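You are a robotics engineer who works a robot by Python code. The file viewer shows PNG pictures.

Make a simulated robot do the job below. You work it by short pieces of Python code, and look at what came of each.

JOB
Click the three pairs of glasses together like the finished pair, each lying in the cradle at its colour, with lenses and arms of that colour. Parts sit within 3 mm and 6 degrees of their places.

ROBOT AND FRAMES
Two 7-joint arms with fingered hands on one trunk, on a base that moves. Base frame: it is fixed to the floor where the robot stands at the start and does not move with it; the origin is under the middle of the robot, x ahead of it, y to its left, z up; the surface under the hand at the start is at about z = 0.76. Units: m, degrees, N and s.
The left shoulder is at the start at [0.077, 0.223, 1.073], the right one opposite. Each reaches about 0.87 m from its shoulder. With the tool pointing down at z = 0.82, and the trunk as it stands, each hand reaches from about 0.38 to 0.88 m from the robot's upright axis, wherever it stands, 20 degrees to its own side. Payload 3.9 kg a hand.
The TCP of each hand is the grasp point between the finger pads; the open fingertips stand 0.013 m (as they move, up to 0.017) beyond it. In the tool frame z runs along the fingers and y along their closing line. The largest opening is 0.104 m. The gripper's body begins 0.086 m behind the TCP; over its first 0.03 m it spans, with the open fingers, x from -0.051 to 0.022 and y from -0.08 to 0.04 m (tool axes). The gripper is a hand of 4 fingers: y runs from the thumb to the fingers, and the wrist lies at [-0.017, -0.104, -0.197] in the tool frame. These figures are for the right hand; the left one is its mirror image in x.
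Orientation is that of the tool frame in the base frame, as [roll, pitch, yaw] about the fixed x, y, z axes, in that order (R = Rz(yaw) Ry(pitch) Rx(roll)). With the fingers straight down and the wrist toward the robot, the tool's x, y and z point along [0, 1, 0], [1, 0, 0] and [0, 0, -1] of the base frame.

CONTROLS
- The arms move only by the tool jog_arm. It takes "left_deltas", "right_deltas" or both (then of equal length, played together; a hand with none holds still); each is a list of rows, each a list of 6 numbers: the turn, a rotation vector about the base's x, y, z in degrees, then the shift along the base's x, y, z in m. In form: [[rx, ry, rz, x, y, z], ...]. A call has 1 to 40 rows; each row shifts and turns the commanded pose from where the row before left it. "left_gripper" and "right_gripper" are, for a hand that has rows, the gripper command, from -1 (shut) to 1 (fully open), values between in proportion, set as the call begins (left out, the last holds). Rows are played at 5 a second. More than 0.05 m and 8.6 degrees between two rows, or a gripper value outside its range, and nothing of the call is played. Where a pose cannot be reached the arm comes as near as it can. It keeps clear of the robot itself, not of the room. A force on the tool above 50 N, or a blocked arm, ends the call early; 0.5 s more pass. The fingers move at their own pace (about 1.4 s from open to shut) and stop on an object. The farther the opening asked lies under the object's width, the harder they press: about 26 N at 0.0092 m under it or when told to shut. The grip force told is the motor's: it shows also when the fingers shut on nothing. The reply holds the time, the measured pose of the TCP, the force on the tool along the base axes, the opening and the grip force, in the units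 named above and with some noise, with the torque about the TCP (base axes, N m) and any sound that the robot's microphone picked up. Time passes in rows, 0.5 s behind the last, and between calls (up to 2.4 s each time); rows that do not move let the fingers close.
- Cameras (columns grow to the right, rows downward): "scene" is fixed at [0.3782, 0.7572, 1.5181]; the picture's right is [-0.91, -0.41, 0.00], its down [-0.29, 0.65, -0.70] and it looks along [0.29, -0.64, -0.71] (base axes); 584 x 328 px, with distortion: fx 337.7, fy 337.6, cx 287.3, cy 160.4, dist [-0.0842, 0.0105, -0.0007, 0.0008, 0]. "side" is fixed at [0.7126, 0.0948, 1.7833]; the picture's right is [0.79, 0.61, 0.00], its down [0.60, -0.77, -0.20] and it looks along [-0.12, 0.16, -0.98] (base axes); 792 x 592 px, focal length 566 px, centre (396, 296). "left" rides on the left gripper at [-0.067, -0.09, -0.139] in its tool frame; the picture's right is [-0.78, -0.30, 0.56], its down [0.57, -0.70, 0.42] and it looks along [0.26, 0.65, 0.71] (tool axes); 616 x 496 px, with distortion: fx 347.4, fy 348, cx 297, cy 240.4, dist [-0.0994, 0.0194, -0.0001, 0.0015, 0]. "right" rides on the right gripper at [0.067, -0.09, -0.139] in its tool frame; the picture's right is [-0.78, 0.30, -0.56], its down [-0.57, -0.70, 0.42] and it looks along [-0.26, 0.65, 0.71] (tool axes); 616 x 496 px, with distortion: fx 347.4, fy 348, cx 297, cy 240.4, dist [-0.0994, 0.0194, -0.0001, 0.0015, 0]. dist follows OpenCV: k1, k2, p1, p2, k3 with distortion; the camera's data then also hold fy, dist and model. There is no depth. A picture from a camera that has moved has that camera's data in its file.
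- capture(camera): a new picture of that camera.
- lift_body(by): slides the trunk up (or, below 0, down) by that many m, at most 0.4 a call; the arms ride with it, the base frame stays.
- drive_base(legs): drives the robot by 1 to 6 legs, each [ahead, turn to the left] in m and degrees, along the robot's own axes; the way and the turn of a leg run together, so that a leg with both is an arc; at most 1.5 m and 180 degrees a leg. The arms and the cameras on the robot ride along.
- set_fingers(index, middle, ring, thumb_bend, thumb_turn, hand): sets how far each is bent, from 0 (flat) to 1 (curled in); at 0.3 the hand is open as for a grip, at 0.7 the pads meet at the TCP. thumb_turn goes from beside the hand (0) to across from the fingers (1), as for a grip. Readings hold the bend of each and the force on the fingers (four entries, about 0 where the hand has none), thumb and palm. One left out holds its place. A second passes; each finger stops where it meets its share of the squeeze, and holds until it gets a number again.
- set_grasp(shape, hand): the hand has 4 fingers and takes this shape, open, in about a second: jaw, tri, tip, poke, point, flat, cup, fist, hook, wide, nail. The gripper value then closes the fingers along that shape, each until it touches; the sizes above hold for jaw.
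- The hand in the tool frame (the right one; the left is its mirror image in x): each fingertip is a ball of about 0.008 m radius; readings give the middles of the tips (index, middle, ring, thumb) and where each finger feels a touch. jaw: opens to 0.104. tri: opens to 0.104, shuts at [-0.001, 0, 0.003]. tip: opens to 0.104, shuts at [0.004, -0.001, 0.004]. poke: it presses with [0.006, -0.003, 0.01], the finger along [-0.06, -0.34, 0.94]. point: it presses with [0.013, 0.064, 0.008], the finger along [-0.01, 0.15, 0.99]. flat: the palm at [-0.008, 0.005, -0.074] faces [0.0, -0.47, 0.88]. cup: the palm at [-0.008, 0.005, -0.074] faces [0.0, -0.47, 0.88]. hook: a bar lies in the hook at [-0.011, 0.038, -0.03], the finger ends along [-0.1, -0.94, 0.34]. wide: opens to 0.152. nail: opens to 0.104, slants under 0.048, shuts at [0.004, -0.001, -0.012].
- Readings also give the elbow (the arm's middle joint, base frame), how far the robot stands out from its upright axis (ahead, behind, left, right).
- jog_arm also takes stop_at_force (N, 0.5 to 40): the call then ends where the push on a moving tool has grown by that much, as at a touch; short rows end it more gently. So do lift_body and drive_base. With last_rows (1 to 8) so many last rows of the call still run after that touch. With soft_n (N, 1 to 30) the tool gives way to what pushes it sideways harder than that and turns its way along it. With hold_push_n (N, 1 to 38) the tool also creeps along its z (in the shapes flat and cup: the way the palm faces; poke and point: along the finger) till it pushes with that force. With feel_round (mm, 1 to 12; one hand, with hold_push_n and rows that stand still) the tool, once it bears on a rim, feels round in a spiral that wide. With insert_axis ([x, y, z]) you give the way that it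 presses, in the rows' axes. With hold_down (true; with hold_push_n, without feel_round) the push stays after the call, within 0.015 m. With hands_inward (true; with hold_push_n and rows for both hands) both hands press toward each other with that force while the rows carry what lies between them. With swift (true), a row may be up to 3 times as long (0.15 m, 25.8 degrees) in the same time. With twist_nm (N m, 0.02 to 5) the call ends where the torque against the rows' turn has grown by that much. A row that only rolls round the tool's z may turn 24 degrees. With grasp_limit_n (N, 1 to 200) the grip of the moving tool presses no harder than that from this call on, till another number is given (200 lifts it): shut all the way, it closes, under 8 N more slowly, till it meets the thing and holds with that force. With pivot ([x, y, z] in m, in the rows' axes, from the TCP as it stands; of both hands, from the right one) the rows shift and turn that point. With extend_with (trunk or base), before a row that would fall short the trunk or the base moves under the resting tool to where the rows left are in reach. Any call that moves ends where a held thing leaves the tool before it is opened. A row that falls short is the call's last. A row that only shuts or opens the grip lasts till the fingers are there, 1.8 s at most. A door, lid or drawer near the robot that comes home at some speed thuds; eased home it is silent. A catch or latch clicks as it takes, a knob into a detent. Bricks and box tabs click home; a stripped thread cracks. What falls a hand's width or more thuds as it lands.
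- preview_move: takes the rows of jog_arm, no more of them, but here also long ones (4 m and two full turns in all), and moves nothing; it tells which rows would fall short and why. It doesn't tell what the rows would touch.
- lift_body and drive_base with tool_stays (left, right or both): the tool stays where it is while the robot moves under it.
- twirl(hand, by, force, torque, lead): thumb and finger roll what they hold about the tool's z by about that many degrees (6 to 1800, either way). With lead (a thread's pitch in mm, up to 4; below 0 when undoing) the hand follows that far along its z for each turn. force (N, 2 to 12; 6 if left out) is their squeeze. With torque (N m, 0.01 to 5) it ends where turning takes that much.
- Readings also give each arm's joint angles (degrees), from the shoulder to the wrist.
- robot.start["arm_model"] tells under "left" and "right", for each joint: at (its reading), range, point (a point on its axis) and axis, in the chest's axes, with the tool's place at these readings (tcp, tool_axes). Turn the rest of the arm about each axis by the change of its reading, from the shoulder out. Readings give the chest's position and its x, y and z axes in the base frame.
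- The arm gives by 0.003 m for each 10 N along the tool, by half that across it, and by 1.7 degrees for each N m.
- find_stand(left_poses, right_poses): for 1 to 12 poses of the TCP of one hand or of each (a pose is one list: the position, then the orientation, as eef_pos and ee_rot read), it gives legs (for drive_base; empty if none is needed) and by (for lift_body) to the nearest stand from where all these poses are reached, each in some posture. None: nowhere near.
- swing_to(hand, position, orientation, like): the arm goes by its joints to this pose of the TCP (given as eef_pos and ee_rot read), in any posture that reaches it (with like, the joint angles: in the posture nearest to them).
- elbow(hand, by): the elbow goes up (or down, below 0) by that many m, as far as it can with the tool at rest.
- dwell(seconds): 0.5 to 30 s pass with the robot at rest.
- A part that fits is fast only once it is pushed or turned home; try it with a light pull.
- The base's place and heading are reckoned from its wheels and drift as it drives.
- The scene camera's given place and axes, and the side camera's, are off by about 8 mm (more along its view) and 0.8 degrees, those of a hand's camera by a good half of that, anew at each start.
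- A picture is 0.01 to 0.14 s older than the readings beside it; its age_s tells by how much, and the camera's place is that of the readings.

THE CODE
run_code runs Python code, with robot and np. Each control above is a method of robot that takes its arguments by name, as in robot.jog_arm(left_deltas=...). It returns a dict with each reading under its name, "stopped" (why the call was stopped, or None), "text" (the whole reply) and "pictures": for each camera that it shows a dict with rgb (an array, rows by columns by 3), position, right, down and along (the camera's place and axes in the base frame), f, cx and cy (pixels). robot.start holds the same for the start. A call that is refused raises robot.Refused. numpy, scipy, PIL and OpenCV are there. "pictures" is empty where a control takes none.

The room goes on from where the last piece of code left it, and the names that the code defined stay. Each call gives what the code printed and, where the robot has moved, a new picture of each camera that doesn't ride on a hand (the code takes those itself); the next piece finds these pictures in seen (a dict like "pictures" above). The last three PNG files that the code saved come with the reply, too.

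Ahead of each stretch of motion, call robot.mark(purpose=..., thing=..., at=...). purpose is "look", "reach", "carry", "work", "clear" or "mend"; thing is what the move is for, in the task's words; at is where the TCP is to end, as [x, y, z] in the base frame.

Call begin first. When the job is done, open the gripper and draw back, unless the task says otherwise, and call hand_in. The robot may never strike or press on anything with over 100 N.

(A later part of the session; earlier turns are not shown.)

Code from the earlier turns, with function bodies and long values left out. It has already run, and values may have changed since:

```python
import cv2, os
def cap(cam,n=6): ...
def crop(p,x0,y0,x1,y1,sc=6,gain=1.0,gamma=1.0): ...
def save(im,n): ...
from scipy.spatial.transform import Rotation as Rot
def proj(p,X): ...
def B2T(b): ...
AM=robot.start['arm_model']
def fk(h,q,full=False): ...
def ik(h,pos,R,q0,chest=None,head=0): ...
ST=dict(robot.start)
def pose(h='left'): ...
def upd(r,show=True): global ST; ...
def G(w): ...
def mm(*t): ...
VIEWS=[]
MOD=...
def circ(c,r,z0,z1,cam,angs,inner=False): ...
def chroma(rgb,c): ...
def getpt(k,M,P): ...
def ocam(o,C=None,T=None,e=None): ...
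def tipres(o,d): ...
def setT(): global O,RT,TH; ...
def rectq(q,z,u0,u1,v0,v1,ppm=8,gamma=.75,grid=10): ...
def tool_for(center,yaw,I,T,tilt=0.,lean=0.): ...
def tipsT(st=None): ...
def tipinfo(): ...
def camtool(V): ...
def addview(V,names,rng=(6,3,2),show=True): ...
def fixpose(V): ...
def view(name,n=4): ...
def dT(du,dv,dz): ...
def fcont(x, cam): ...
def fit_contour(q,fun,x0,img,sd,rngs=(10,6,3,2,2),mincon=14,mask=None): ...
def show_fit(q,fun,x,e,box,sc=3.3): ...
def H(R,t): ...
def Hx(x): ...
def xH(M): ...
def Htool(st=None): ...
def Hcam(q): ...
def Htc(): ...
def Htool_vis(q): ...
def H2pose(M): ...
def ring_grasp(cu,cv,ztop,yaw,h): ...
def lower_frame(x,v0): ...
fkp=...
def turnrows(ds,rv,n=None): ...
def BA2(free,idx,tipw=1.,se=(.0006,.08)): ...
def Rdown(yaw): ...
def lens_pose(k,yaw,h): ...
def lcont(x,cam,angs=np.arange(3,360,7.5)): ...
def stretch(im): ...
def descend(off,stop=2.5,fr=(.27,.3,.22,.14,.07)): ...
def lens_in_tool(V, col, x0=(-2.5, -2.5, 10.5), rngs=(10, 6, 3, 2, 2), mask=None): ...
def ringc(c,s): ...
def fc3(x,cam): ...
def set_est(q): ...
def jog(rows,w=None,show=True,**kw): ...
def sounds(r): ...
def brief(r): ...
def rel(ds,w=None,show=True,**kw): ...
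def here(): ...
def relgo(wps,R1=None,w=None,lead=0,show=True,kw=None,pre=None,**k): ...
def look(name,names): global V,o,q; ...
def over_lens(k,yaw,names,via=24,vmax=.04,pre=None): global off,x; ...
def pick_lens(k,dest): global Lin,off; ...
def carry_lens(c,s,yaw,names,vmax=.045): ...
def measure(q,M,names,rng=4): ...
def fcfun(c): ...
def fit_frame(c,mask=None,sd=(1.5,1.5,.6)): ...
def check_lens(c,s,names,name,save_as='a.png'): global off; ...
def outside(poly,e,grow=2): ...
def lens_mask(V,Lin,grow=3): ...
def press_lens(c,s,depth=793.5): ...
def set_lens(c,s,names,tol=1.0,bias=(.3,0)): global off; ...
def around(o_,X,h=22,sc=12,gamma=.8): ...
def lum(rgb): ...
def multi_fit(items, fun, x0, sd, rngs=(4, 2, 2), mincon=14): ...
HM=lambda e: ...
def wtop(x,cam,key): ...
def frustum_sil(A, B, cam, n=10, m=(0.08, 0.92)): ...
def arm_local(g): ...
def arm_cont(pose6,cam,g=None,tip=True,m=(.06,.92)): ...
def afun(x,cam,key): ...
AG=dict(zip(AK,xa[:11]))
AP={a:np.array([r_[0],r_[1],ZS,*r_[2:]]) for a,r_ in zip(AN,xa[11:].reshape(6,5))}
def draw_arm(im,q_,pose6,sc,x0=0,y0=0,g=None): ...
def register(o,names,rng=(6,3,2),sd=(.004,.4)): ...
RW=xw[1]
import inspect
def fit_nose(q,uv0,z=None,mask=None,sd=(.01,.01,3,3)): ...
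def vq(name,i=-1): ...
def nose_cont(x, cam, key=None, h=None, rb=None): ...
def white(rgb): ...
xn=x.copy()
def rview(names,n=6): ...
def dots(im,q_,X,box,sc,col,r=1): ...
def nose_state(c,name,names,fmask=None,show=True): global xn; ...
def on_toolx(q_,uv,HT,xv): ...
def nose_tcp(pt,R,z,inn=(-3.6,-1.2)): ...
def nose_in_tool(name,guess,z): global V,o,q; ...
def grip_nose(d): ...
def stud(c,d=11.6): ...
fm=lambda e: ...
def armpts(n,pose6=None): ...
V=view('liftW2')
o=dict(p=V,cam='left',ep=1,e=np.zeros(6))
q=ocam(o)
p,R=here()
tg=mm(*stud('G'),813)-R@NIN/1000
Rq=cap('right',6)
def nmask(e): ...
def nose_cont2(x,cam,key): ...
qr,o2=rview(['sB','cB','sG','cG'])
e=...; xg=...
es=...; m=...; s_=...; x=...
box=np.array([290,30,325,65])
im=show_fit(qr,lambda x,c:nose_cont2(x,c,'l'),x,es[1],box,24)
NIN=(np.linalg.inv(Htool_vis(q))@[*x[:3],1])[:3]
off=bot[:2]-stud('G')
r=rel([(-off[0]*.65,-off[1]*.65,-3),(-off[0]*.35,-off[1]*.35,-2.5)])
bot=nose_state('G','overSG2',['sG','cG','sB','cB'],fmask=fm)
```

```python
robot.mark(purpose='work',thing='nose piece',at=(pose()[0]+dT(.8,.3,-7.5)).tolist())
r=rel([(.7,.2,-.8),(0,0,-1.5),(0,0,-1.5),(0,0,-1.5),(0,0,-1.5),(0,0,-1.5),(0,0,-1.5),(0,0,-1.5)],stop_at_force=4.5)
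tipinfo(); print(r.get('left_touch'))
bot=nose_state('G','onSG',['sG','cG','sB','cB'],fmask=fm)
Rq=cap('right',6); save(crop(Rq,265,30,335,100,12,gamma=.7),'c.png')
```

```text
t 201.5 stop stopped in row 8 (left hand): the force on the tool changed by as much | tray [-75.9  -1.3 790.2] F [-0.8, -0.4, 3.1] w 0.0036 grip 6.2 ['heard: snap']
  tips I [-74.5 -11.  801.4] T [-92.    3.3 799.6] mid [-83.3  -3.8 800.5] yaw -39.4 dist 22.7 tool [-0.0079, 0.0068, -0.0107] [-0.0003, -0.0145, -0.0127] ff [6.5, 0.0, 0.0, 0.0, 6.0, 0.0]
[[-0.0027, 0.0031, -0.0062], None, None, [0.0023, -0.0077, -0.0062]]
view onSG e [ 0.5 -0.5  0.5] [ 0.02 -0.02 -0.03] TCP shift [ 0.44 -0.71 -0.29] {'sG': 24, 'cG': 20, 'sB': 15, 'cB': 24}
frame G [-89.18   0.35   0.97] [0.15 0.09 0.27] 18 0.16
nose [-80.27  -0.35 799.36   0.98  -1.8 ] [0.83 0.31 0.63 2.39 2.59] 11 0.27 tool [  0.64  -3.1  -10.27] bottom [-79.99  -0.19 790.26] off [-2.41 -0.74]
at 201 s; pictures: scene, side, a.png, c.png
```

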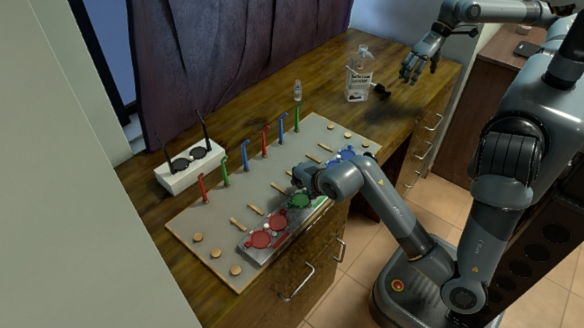

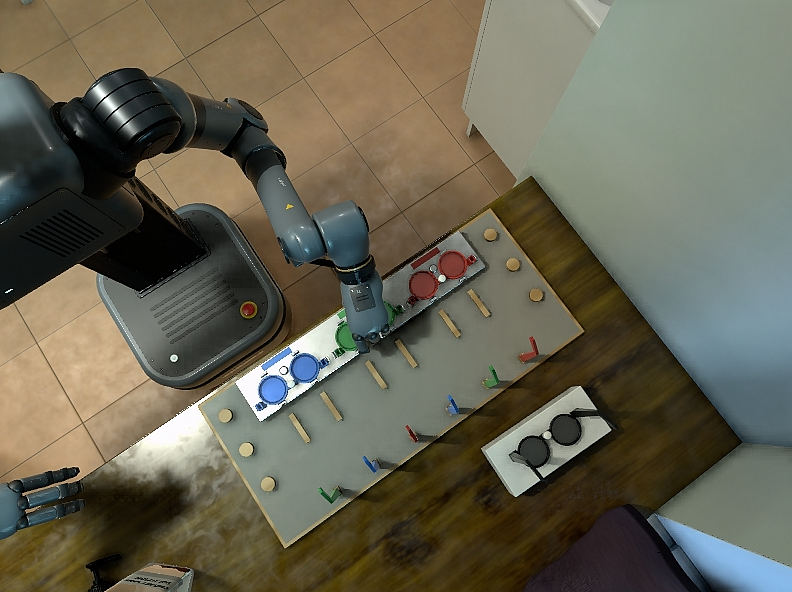

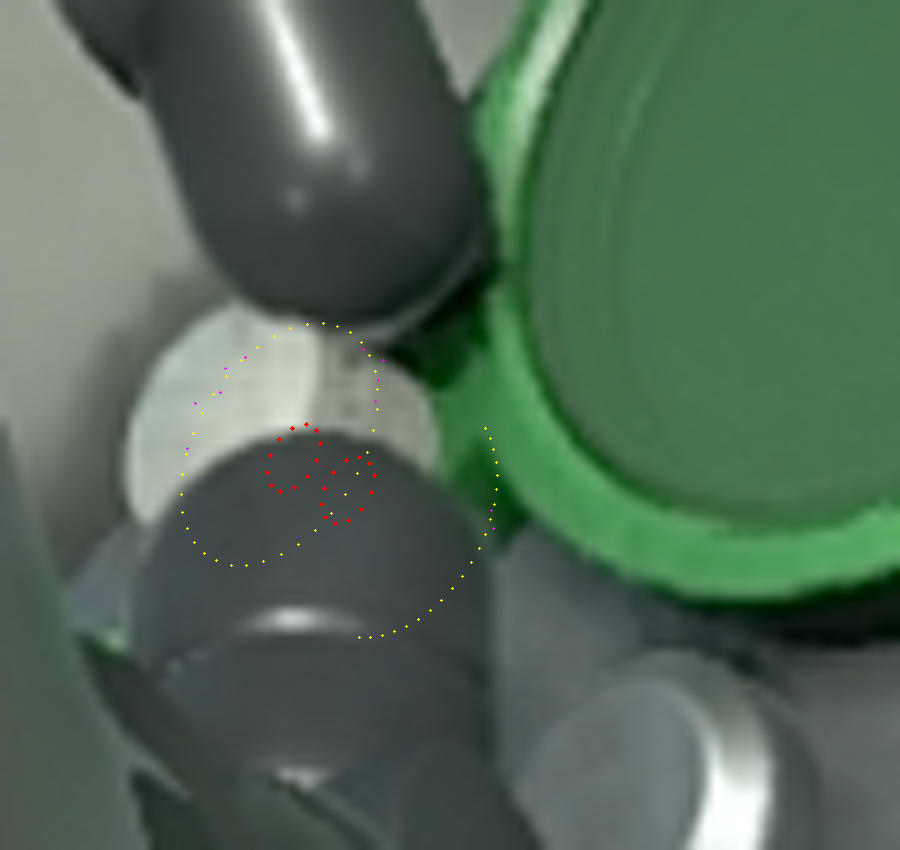

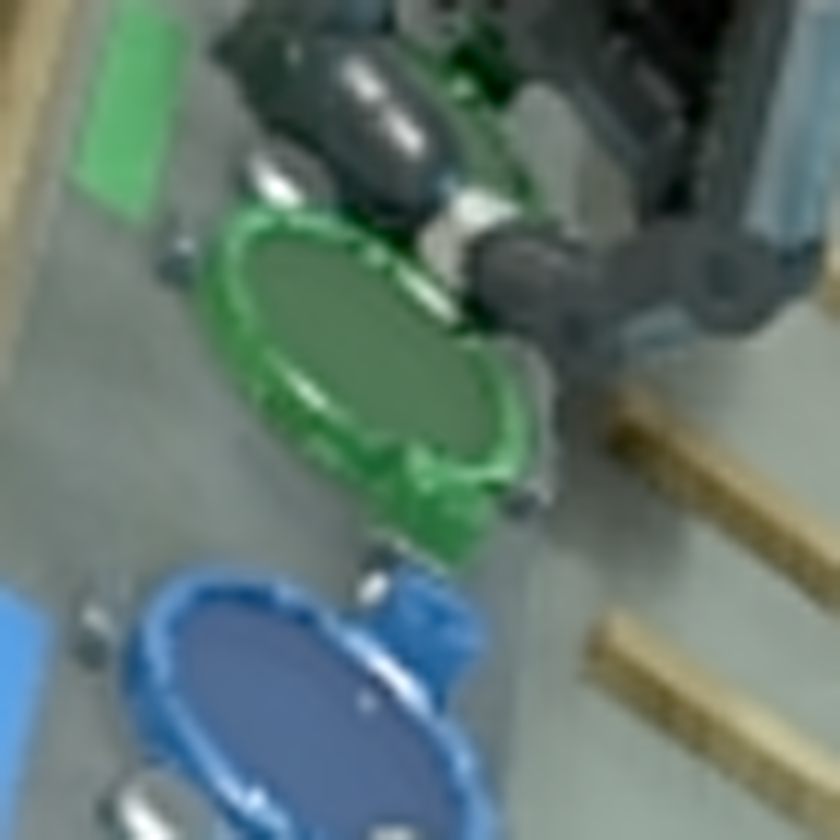

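```python
Vp=[v for v in VIEWS if v['name']=='pressR1'][-1]; print(Vp['st']['left_gripper_width'],Vp['st']['left_fingertips'],Vp['st']['left_bend'])
def toolcam(V_):
    c=dict(V_); Hc=Htc(); c['position']=Hc[:3,3]; c['right'],c['down'],c['along']=Hc[:3,:3].T; return c
tc=toolcam(Vp)
box=np.array([150,150,400,420]); 
for nm_,xv,ys in (('a.png',-16,range(0,61,10)),('b.png',-8,range(-70,1,10))):
    im=crop(Vp,*box,4,gamma=.6)
    for y_ in ys:
        for z_ in range(-70,21,10):
            a=((proj(tc,[xv,y_,z_])[0]-box[:2]+.5)*4).astype(int)
            cv2.circle(im,tuple(map(int,a)),2,(255,255,0),-1)
            if y_%20==0 and z_%20==0: cv2.putText(im,'%d,%d'%(y_,z_),(int(a[0])+3,int(a[1])-3),0,.4,(255,60,60),1)
    save(im,nm_)
print(AG); print(AP)
```

```text
0.0058 [[-0.0081, 0.0086, 0.0041], [0.0104, -0.0026, -0.0459], [0.0302, -0.0062, -0.054], [-0.0003, -0.0109, 0.0031]] [0.69, 0.93, 0.95, 0.68, 1.0]
{'a0': np.float64(13.111573876793482), 'b0': np.float64(8.360210613778468), 'a1': np.float64(8.42888596571284), 'b1': np.float64(4.231002245030579), 'L': np.float64(96.36945090240874), 'ang': np.float64(39.410455338267845), 'TL': np.float64(35.952077787319745), 'a2': np.float64(5.442240627214499), 'b2': np.float64(5.679472164907894), 'a3': np.float64(8.47322152377299), 'b3': np.float64(4.877590123337622)}
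{'R1': array([118.1807, 199.2349, 777.7881,  -0.0147,   0.209 ,  -0.188 ]), 'G2': array([118.3479, 119.7512, 777.7881,  -0.7053,   0.2309,  -0.0504]), 'B3': array([119.1225,  40.0281, 777.7881,   1.7778,   0.0168,  -0.1472]), 'R4': array([117.8106, -40.221 , 777.7881,  -3.7184,   0.5213,   0.2679]), 'B5': array([ 119.0701, -119.8715,  777.7881,    1.4817,    0.1146,   -0.0099]), 'G6': array([ 119.8393, -200.4646,  777.7881,   -1.2083,   -0.3526,    0.0287])}
at 201 s; pictures: a.png, b.png
```

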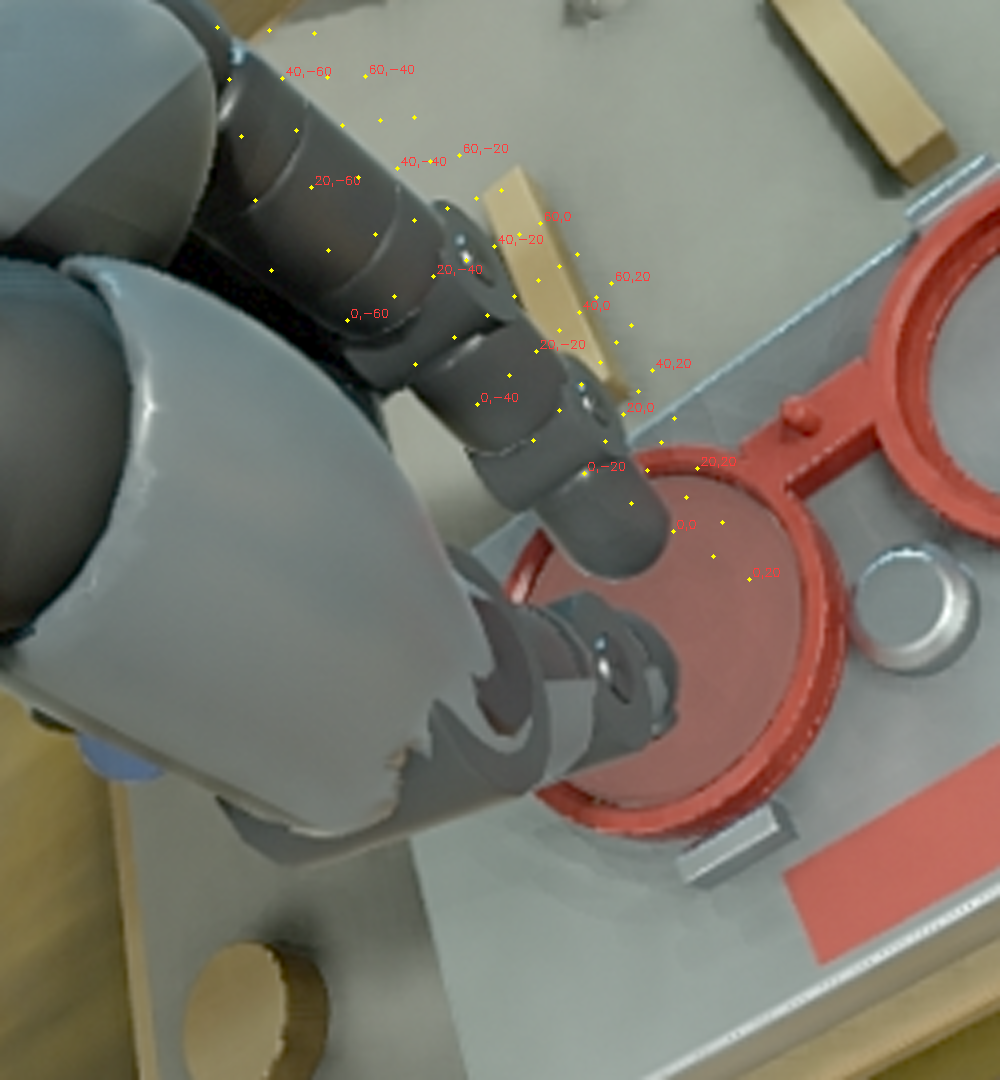

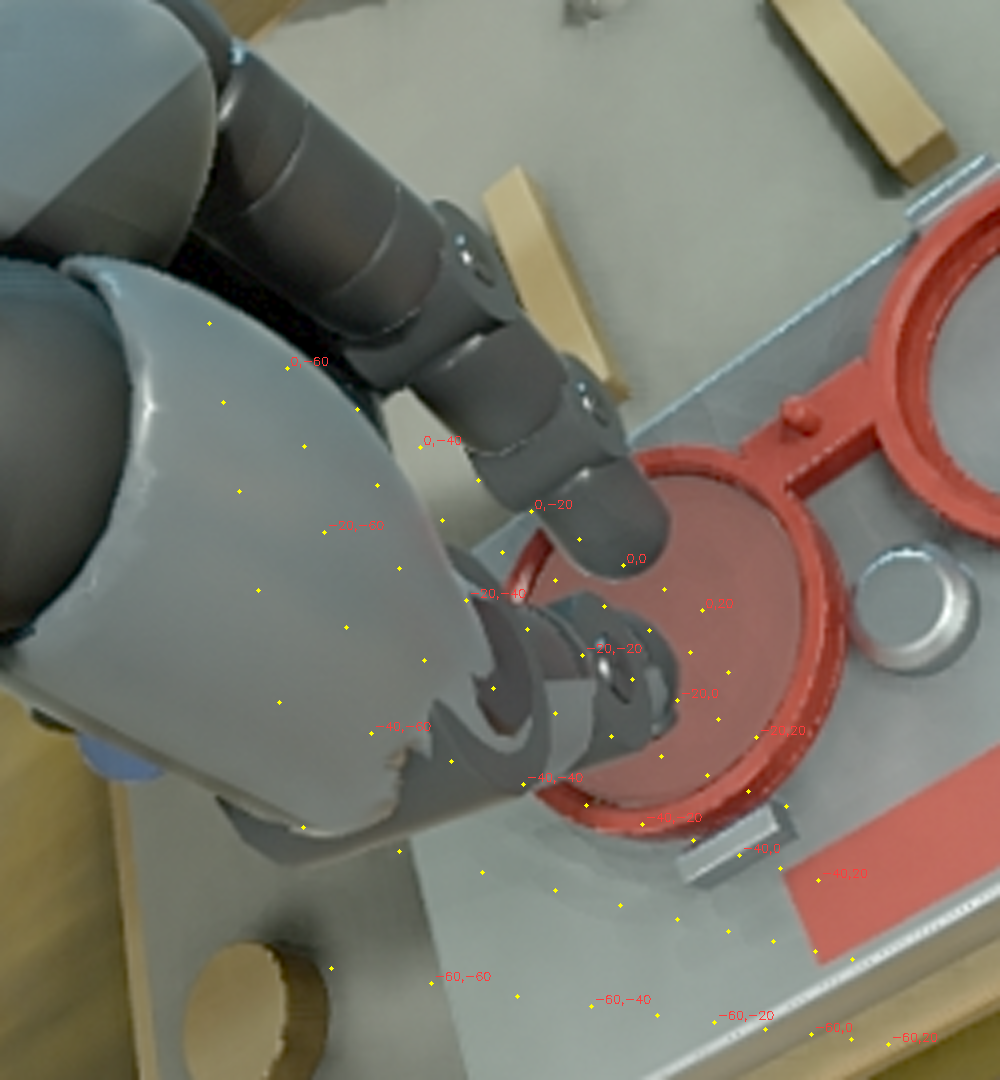

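```python
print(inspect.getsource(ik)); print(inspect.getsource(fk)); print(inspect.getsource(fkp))
print([ (j['range']) for j in AM['left']['joints']] if 'joints' in AM['left'] else AM['left'])
print(ST['left_joint angles'],ST['left_elbow'],B2T(ST['left_elbow'])*1000,ST['chest position'])
I5=np.array([-.0081,.0080,.004]); T5=np.array([-.0003,-.0105,.003])
def arm_tool(center,lean,yaw=0):
    return tool_for(center,-90+yaw,I5,T5,tilt=lean)
p,R=here()
for n,lean in (('B5',10),('G6',-12),('R4',-12),('B3',10),('G2',18),('R1',30)):
    a=AP[n]; tp,tR=arm_tool((a[0],a[1],868),lean,a[3])
    wr=B2T(tp+tR@np.array([.017,-.104,-.197]))*1000
    rows=[np.r_[np.degrees(Rot.from_matrix(tR@R.T).as_rotvec()),tp-p].tolist()]
    print(n,np.round(wr),round(np.linalg.norm(wr-[-455,-112,1075])),robot.preview_move(left_deltas=rows)['text'][:300].split('\n')[0])
```

```text
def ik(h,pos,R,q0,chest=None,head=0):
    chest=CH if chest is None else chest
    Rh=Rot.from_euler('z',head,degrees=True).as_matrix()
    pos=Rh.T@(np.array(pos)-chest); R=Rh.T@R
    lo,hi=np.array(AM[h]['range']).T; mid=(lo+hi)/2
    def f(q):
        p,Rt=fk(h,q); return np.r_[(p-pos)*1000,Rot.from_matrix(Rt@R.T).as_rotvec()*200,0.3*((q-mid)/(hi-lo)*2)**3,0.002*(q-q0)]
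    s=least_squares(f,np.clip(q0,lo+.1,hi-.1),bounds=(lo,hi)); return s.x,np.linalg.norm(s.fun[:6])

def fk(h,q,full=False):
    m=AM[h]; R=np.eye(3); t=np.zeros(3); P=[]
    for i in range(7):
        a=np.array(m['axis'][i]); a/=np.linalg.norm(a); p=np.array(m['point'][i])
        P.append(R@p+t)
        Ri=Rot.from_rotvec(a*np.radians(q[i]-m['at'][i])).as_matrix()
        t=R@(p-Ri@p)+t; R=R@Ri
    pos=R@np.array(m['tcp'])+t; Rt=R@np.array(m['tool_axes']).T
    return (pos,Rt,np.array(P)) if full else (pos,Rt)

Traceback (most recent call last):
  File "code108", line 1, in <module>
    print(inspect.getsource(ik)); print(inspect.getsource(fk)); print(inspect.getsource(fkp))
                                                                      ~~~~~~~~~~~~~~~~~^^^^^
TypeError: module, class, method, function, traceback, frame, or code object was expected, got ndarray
at 201 s; pictures: none, as the robot has not moved
```

```python
print(AM['left']['range'])
print(ST['left_joint angles'],ST['left_elbow'],B2T(ST['left_elbow'])*1000,ST['chest position'])
I5=np.array([-.0081,.0080,.004]); T5=np.array([-.0003,-.0105,.003])
def arm_tool(center,lean,yaw=0):
    return tool_for(center,-90+yaw,I5,T5,tilt=lean)
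p,R=here(); chest=np.array(ST['chest position'])
def links(qq,chest):
    Rh=Rot.from_euler('z',-17.5,degrees=True).as_matrix(); P=fk('left',qq,True)[2]@Rh.T+chest; return np.array([B2T(a)*1000 for a in P])
print(np.round(links(ST['left_joint angles'],chest)))
for n,lean,c in (('B5',10,None),('B5',10,(-76,-229,892)),('G6',-12,None),('G6',-12,(-77,-66,898)),('R4',-12,None),('R4',-12,(-77,96,898)),('B3',10,None),('B3',10,(-77,-96,892)),('G2',18,None),('G2',18,(-77,66,892)),('R1',30,None),('R1',30,(-77,227,892))):
    a=AP[n]; tp,tR=arm_tool(c or (a[0],a[1],868),lean,a[3])
    wr=B2T(tp+tR@np.array([.017,-.104,-.197]))*1000
    rows=[np.r_[np.degrees(Rot.from_matrix(tR@R.T).as_rotvec()),tp-p].tolist()]
    qq,er=ik('left',tp,tR,np.array(ST['left_joint angles']),chest,-17.5)
    print(n,c,np.round(wr),round(np.linalg.norm(wr-[-455,-112,1075])),np.round(qq),round(er,1),'elbow',np.round(links(qq,chest)[3]),'|',robot.preview_move(left_deltas=rows)['text'][:200].split('\n')[0])
```

```text
[[-66.0, 170.0], [-23.0, 147.0], [-147.0, 147.0], [2.0, 144.0], [-164.0, 164.0], [-115.0, 115.0], [-172.0, 172.0]]
[-17.4, 23.6, 12.1, 137.2, 38.1, -72.1, -13.6] [0.1653, 0.3175, 0.8194] [-526.3656   10.2148  819.4   ] [0.0575, -0.0088, 1.0742]
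[[-463. -180. 1074.]
 [-468. -111. 1075.]
 [-494.  -77.  999.]
 [-525.    9.  817.]
 [-417.   12.  850.]
 [-208.   49.  961.]
 [-168.   38.  925.]]
B5 None [  62.   -8. 1056.] 528 [ 38.  43. -12.  92.  75. -79. -40.] 0.0 elbow [-262.   55.  932.] | every row is in reach
B5 (-76, -229, 892) [-133. -117. 1080.] 322 [ 18.  48. -14. 141.  65. -80.  -8.] 0.0 elbow [-350.   92.  896.] | every row is in reach
G6 None [ 143.  -87. 1063.] 598 [ 58.  34. -25.  69.  83. -90. -32.] 0.0 elbow [-193.   -9.  984.] | every row is in reach
G6 (-77, -66, 898) [ -54.   47. 1093.] 432 [ 17.  70.  -0. 117. 108. -88. -26.] 0.0 elbow [-375.  155.  992.] | every row is in reach
R4 None [ 146.   74. 1062.] 629 [ 60.  44. -22.  52.  90. -98. -53.] 0.0 elbow [-202.   32. 1017.] | every row is in reach
R4 (-77, 96, 898) [ -49.  210. 1092.] 518 [ 14.  79.   4.  92. 117. -98. -52.] 0.0 elbow [-394.  169. 1032.] | every row is in reach
B3 None [  62.  152. 1056.] 581 [ 39.  52.  -4.  74.  86. -86. -60.] 0.0 elbow [-274.   90.  966.] | every row is in reach
B3 (-77, -96, 892) [-134.   16. 1080.] 345 [ -0.  61.  12. 135.  89. -75. -28.] 0.0 elbow [-432.  145.  940.] | every row is in reach
G2 None [  40.  233. 1048.] 604 [ 39.  54.   3.  64.  87. -87. -78.] 0.0 elbow [-279.  100.  976.] | every row is in reach
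G2 (-77, 66, 892) [-155.  179. 1072.] 418 [-11.  58.  33. 119. 101. -83. -59.] 0.0 elbow [-479.  143.  935.] | every row is in reach
R1 None [   3.  312. 1027.] 626 [ 40.  55.  13.  50.  87. -87. -97.] 0.0 elbow [-279.  104.  986.] | every row is in reach
R1 (-77, 227, 892) [-192.  340. 1051.] 523 [ -8.  59.  42.  91. 106. -91. -87.] 0.0 elbow [-468.  148.  942.] | every row is in reach
at 201 s; pictures: scene, side
```

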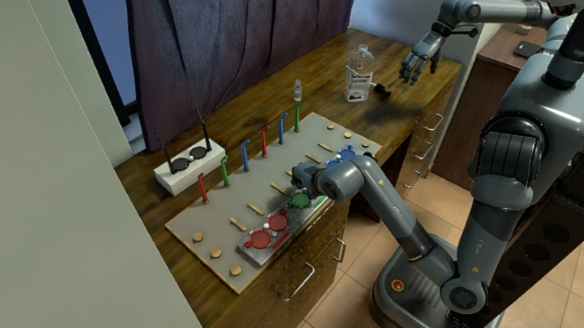

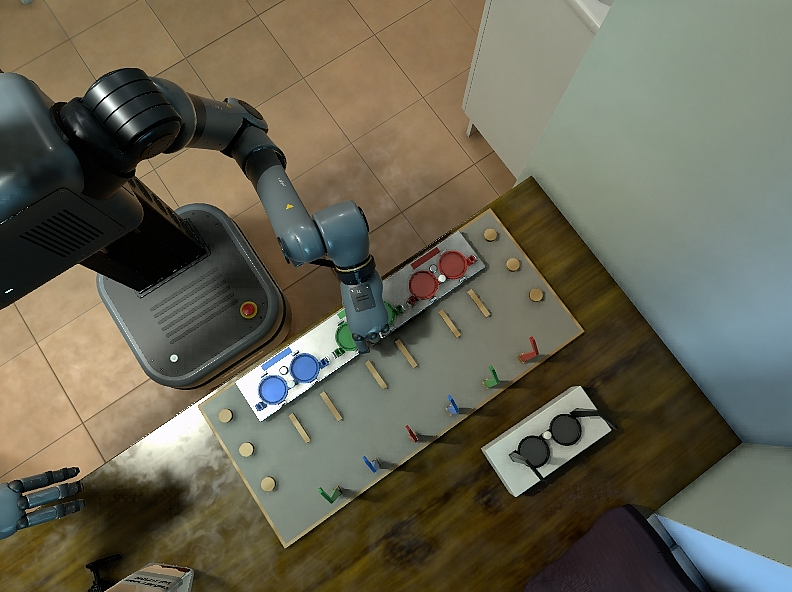

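```python
def grip_pt(n,second=False):
    M=Hx(AP[n]); a=np.radians(AG['ang'])
    loc=[-5*np.sin(a)+.5,0,AG['L']+5*np.cos(a)] if second else [0,0,AG['L']-8]
    return (M@[*loc,1])[:3]
gp=grip_pt('B5'); tp,tR=arm_tool(gp+[-3,0,58],0,AP['B5'][3]); print(gp,B2T(tp)*1000)
robot.mark(purpose='reach',thing='blue arm',at=tp.tolist())
r=relgo([mm(-72,-6,840),mm(10,-80,934),tp],tR,w=.025,lead=1,pre=[(0,0,3),(0,0,10)],vmax=.035,rspan=(.12,.9),blend=.04)
r=upd(robot.set_grasp(shape='tip',hand='left'))
print('elbow',B2T(ST['left_elbow'])*1000)
def plain(name):
    global V,o,q
    V=view(name); o=dict(p=V,cam='left',ep=1,e=np.zeros(6)); q=ocam(o); return q
plain('overB5')
im=crop(q,0,0,616,496,2,gamma=.75)
for n in AP: draw_arm(im,q,AP[n],2)
save(im,'a.png')
Rq=cap('right',6); save(crop(Rq,260,0,460,160,5,gamma=.7),'c.png')
```

```text
[ 119.2464 -119.8517  866.1574] [ 120.5837 -119.0859  927.6292]
t 205.8 stop  | tray [ 119.5 -117.9  928.6] F [0.3, -0.5, 0.0] w 0.0268 grip 0.2 []
  miss [-1.   1.2  1. ] rows 15 joints [49.0, 36.9, -6.8, 82.8, 73.8, -96.9, -35.3]
t 206.7 stop  | tray [ 119.5 -118.   928.7] F [0.3, 0.2, 0.2] w 0.0963 grip 0.1 []
elbow [-221.1001   23.0635  955.2   ]
at 209 s; pictures: scene, side, a.png, c.png
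```

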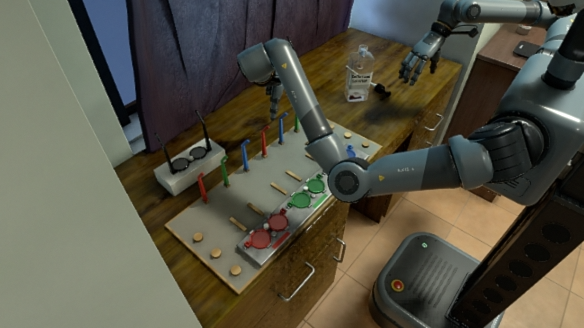

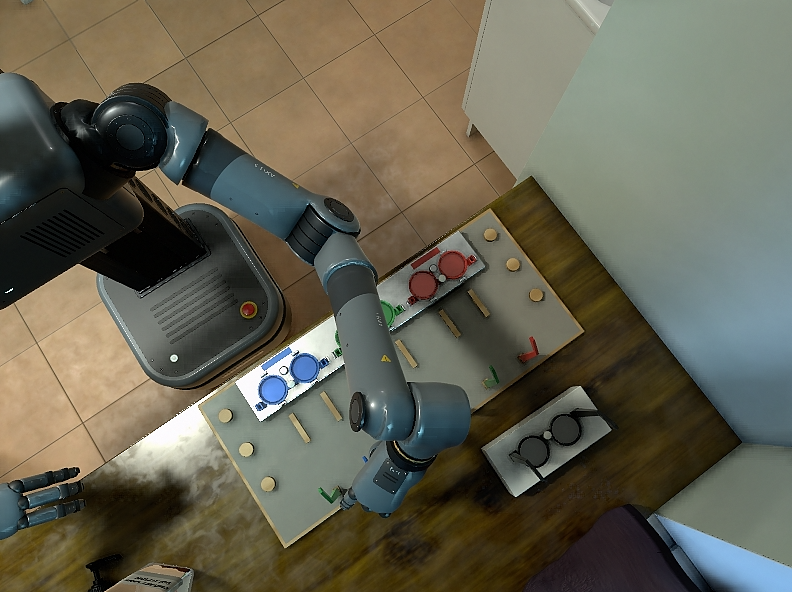

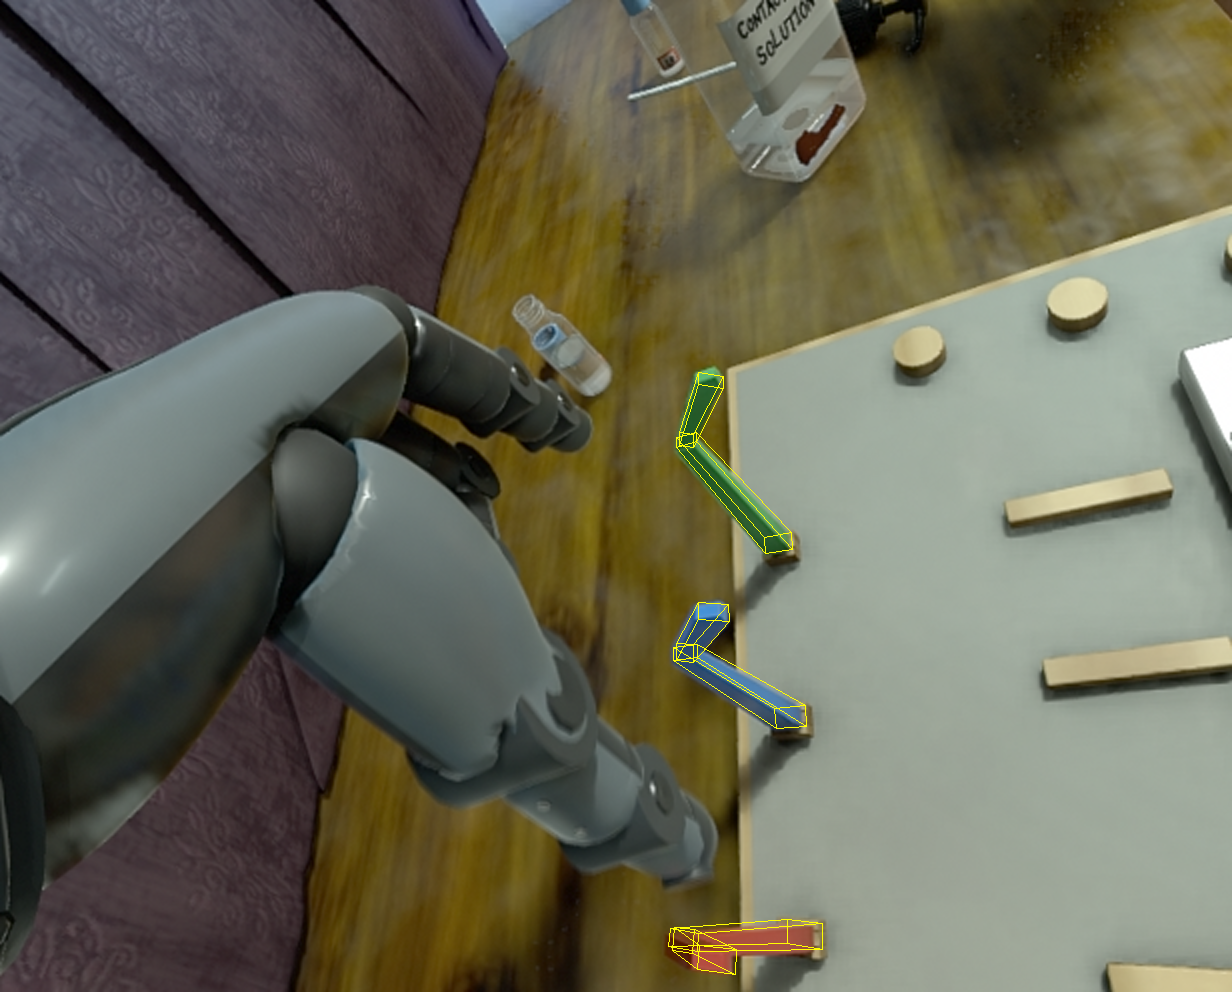

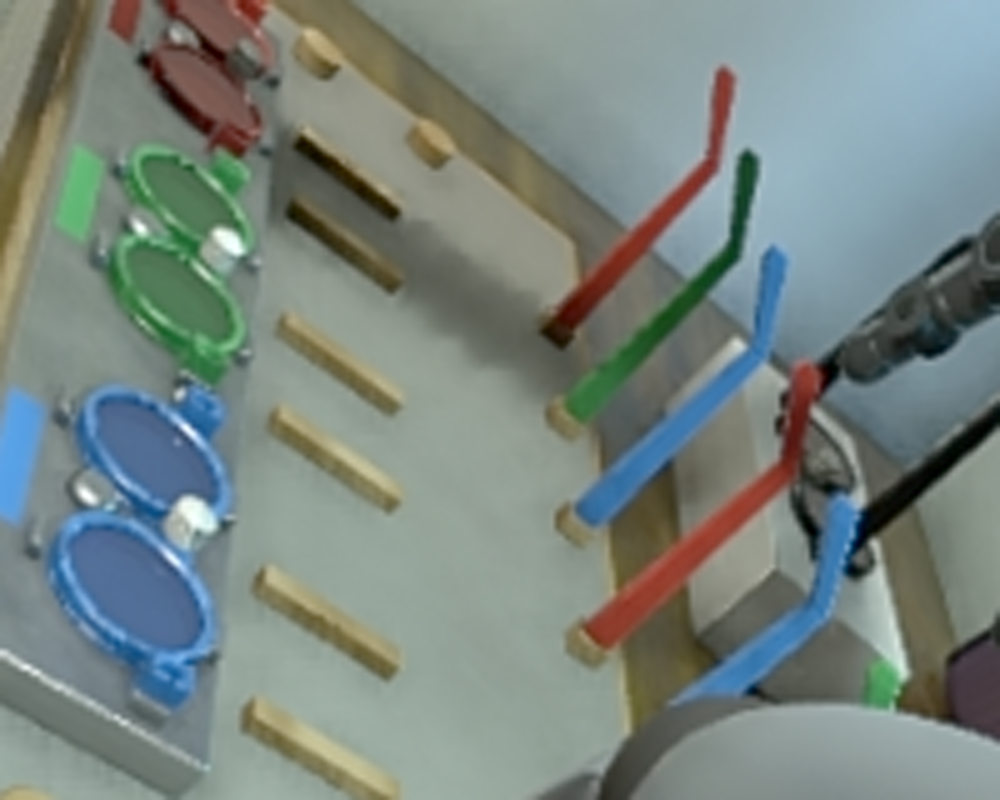

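```python
def rack_fit(q,names,masks=None,sd=(2,2,2)):
    items=[(q,chroma(q['rgb'],n[0]),(masks or {}).get(n),n) for n in names]
    fun=lambda x,cam,n: arm_cont(AP[n]+np.r_[x,0,0,0],cam)
    x,s_,es,m=multi_fit(items,fun,[0,0,0],sd,rngs=(5,3,2,2),mincon=10)
    print('rack shift',np.round(x,2),np.round(s_,2),[len(e) for e in es],round(m,2)); return x,es
sh,es=rack_fit(q,['B5','G6','R4'])
sh1,es=rack_fit(q,['B5'])
box=np.array([325,285,415,385]); im=crop(q,*box,10,gamma=.75); draw_arm(im,q,AP['B5']+np.r_[sh1,0,0,0],10,*box[:2])
save(im,'a.png')
box=np.array([325,440,425,496]); im=crop(q,*box,10,gamma=.75); draw_arm(im,q,AP['R4']+np.r_[sh,0,0,0],10,*box[:2]); save(im,'b.png')
```

```text
rack shift [0.48 1.15 1.33] [0.08 0.05 0.16] [37, 38, 25] 0.23
rack shift [0.5  0.93 1.14] [0.71 0.48 1.36] [37] 0.11
at 209 s; pictures: a.png, b.png
```

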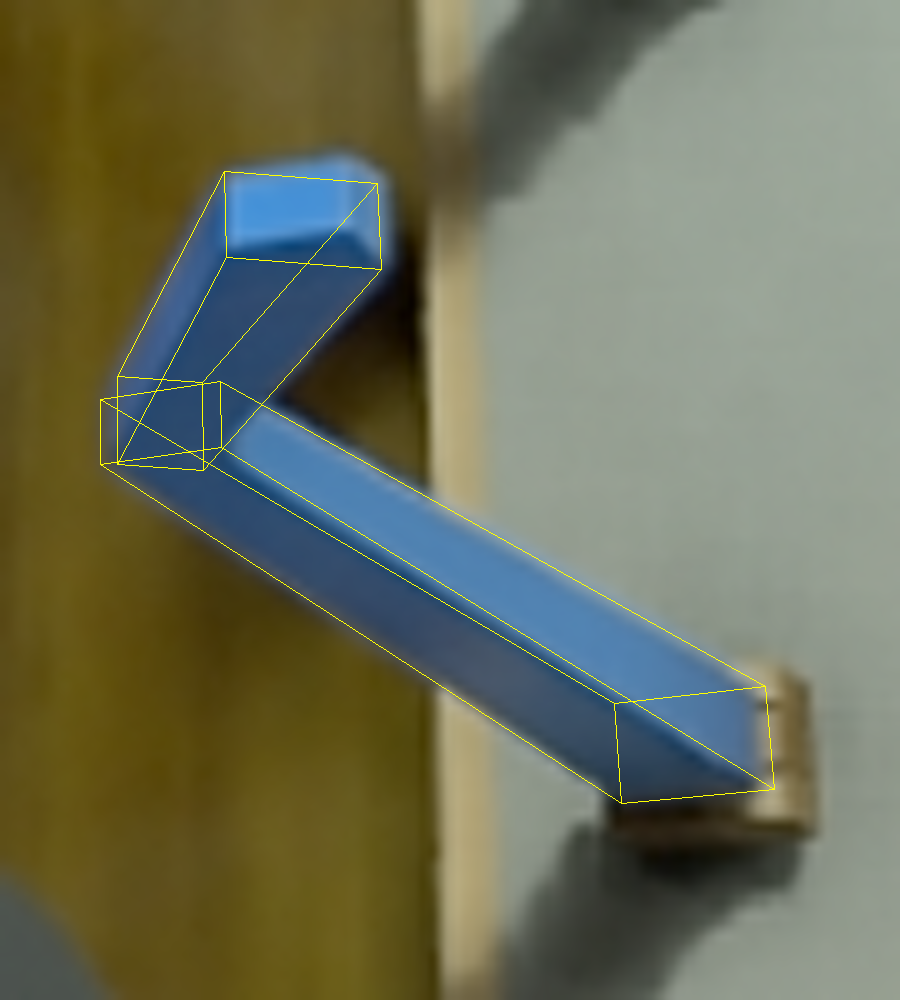

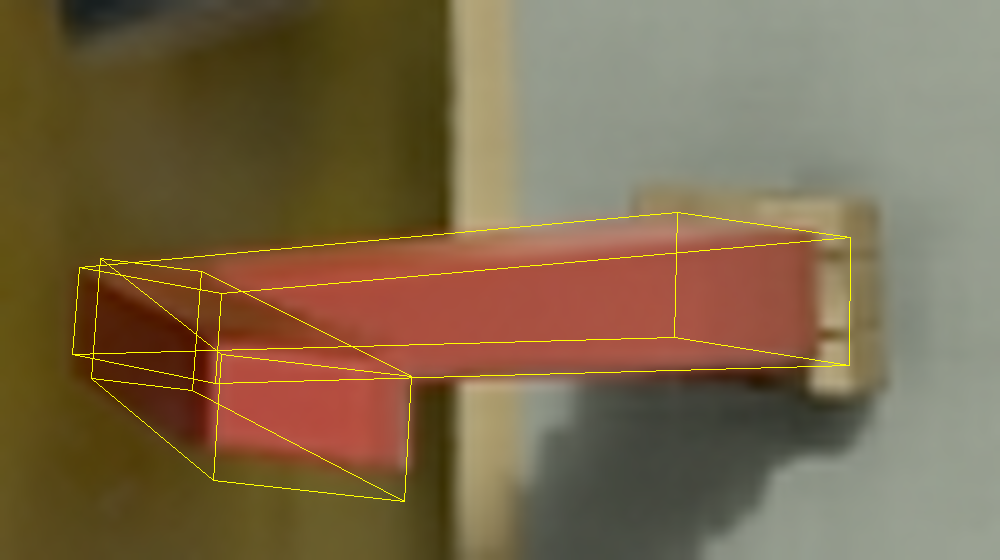

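```python
PC=np.array([-3.4,-.5,3.5,1])
def to_grip(n,sh,second=False,w=.02):
    off=grip_pt(n,second)+sh-(Htool()@PC)[:3]; print('to grip',np.round(off,1))
    robot.mark(purpose='reach',thing={'R':'red','G':'green','B':'blue'}[n[0]]+' arm',at=(pose()[0]+dT(*off)).tolist())
    fr=np.array([.06,.14,.2,.22,.19,.13,.06]); fl=np.array([.3,.4,.3,0,0,0,0])
    return rel([(off[0]*a,off[1]*a,off[2]*b) for a,b in zip(fl,fr)],w=w)
r=to_grip('B5',sh); tipinfo()
plain('atB5')
thumbmask=lambda e: outside(e) if False else np.ones(len(e),bool)
sh2,es=rack_fit(q,['B5','G6'])
print('grip point - pinch',np.round(grip_pt('B5')+sh2-(Htool()@PC)[:3],2))
box=np.array([230,190,430,390]); im=crop(q,*box,5,gamma=.75)
for n in ('B5','G6'): draw_arm(im,q,AP[n]+np.r_[sh2,0,0,0],5,*box[:2])
for e in es:
    for a in (e-box[:2]+.5)*5: cv2.circle(im,(int(a[0]),int(a[1])),2,(255,0,255),-1)
save(im,'a.png'); save(crop(q,*box,5,gamma=.75),'b.png')
```

```text
to grip [  3.6   0.4 -57.8]
t 210.8 stop  | tray [ 122.1 -116.8  867. ] F [-0.8, -0.4, -0.3] w 0.0243 grip 1.1 []
  tips I [ 121.1 -132.9  865.7] T [114.3 -99.5 864.4] mid [ 117.7 -116.2  865. ] yaw -78.5 dist 34.0 tool [-0.0075, 0.0142, 0.0021] [0.0, -0.019, 0.0018] ff [0.0, 0.1, 0.0, 0.1, 0.0, 0.0]
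rack shift [-0.59  0.97 -0.21] [0.15 0.14 0.22] [37, 38] 0.23
grip point - pinch [-0.14 -1.02  2.38]
at 211 s; pictures: scene, side, a.png, b.png
```

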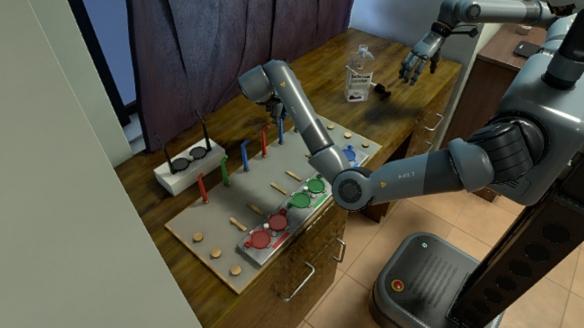

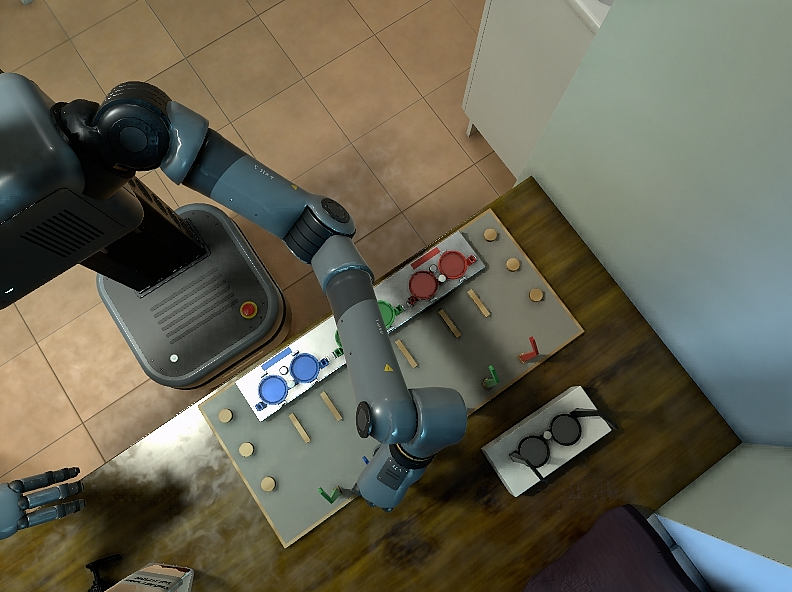

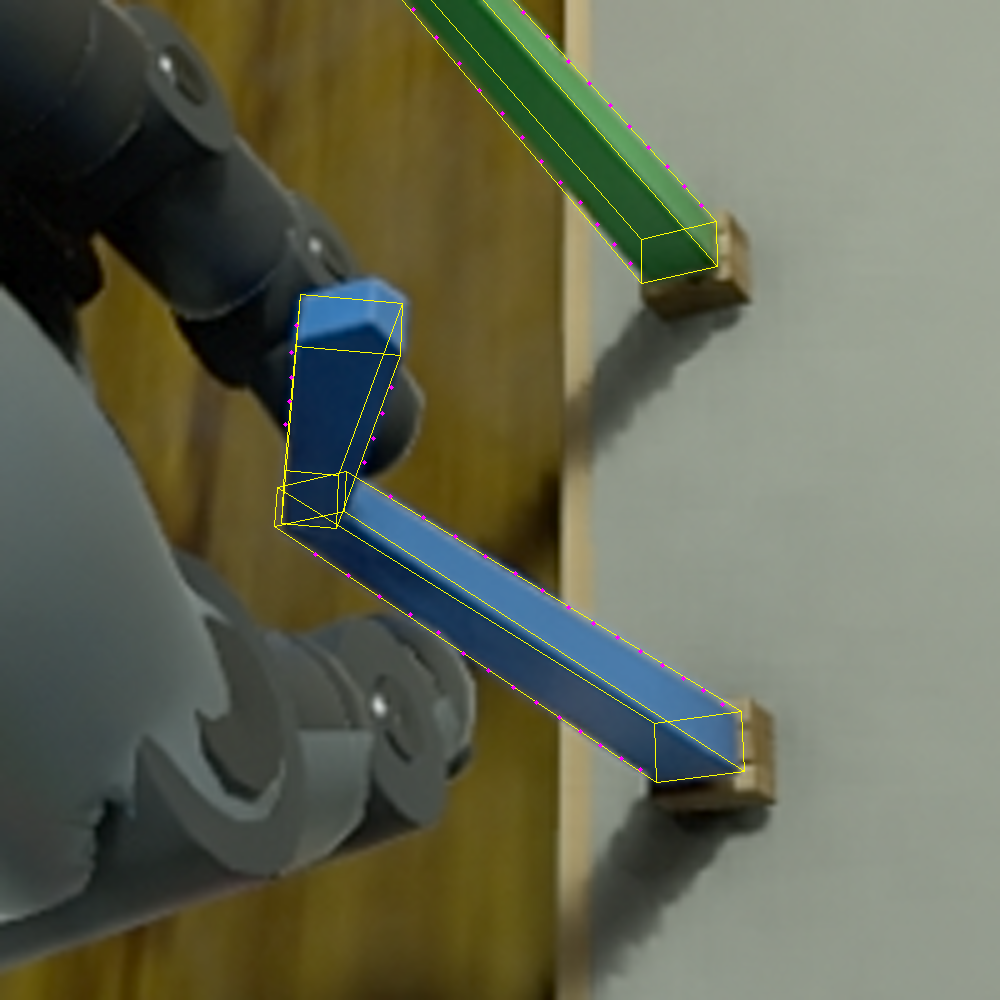

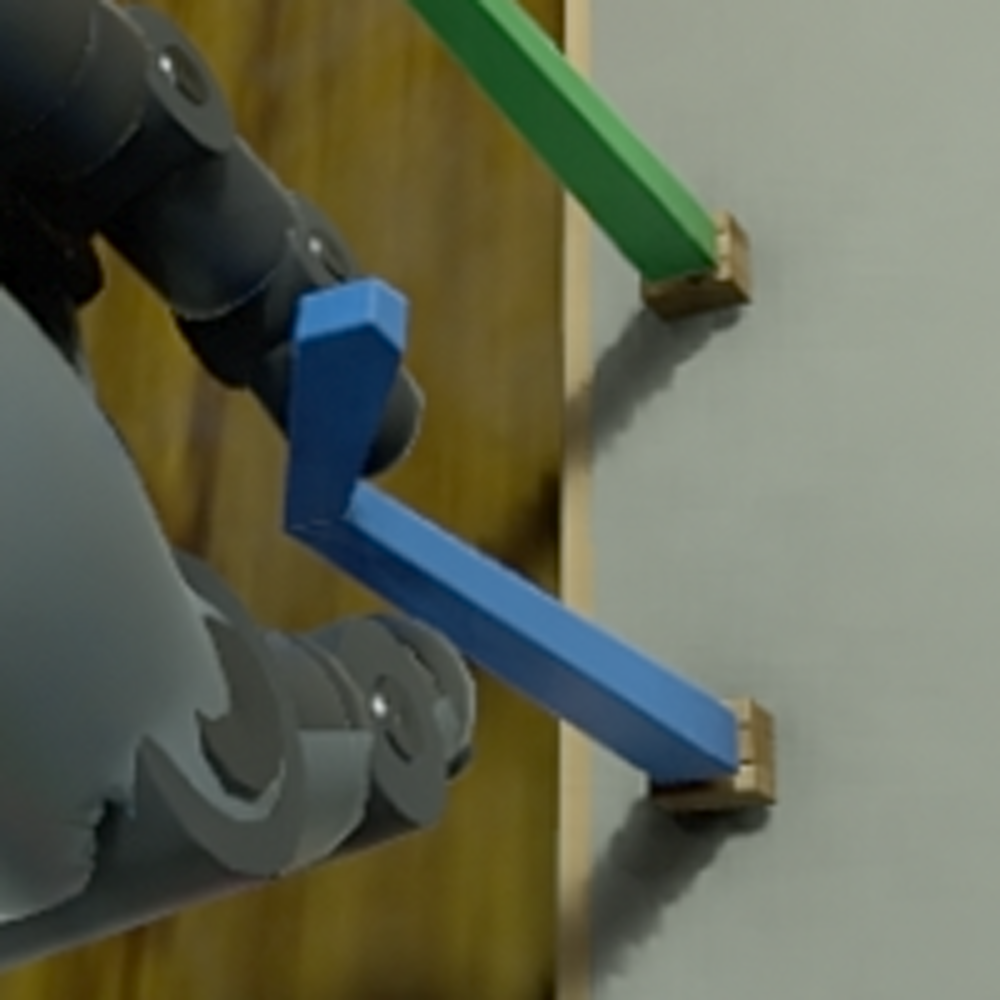

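```python
robot.mark(purpose='reach',thing='blue arm',at=(pose()[0]+dT(0,-.8,0)).tolist())
r=rel([(0,-.8,0),(0,0,0),(0,0,0)],w=0,grasp_limit_n=16); tipinfo(); print(r.get('left_touch'), r['left_ft_torque'])
plain('gripB5')
box=np.array([230,190,430,390]); im=crop(q,*box,5,gamma=.75)
for n in ('B5','G6'): draw_arm(im,q,AP[n]+np.r_[sh2,0,0,0],5,*box[:2])
save(im,'a.png')
```

```text
t 212.5 stop  | tray [ 124.2 -118.2  867.9] F [-0.3, -1.0, 0.5] w 0.0003 grip 15.3 []
  tips I [ 119.3 -124.8  863.6] T [ 122.6 -108.6  865.8] mid [ 121.  -116.7  864.7] yaw -101.5 dist 16.7 tool [-0.0071, 0.0038, 0.0046] [0.0025, -0.0095, 0.0017] ff [13.9, 0.0, 0.0, 0.0, 13.4, 0.0]
[[-0.0048, 0.0004, 0.0035], None, None, [-0.0006, -0.004, 0.0018]] [-0.03, 0.01, 0.01]
at 212 s; pictures: scene, side, a.png
```

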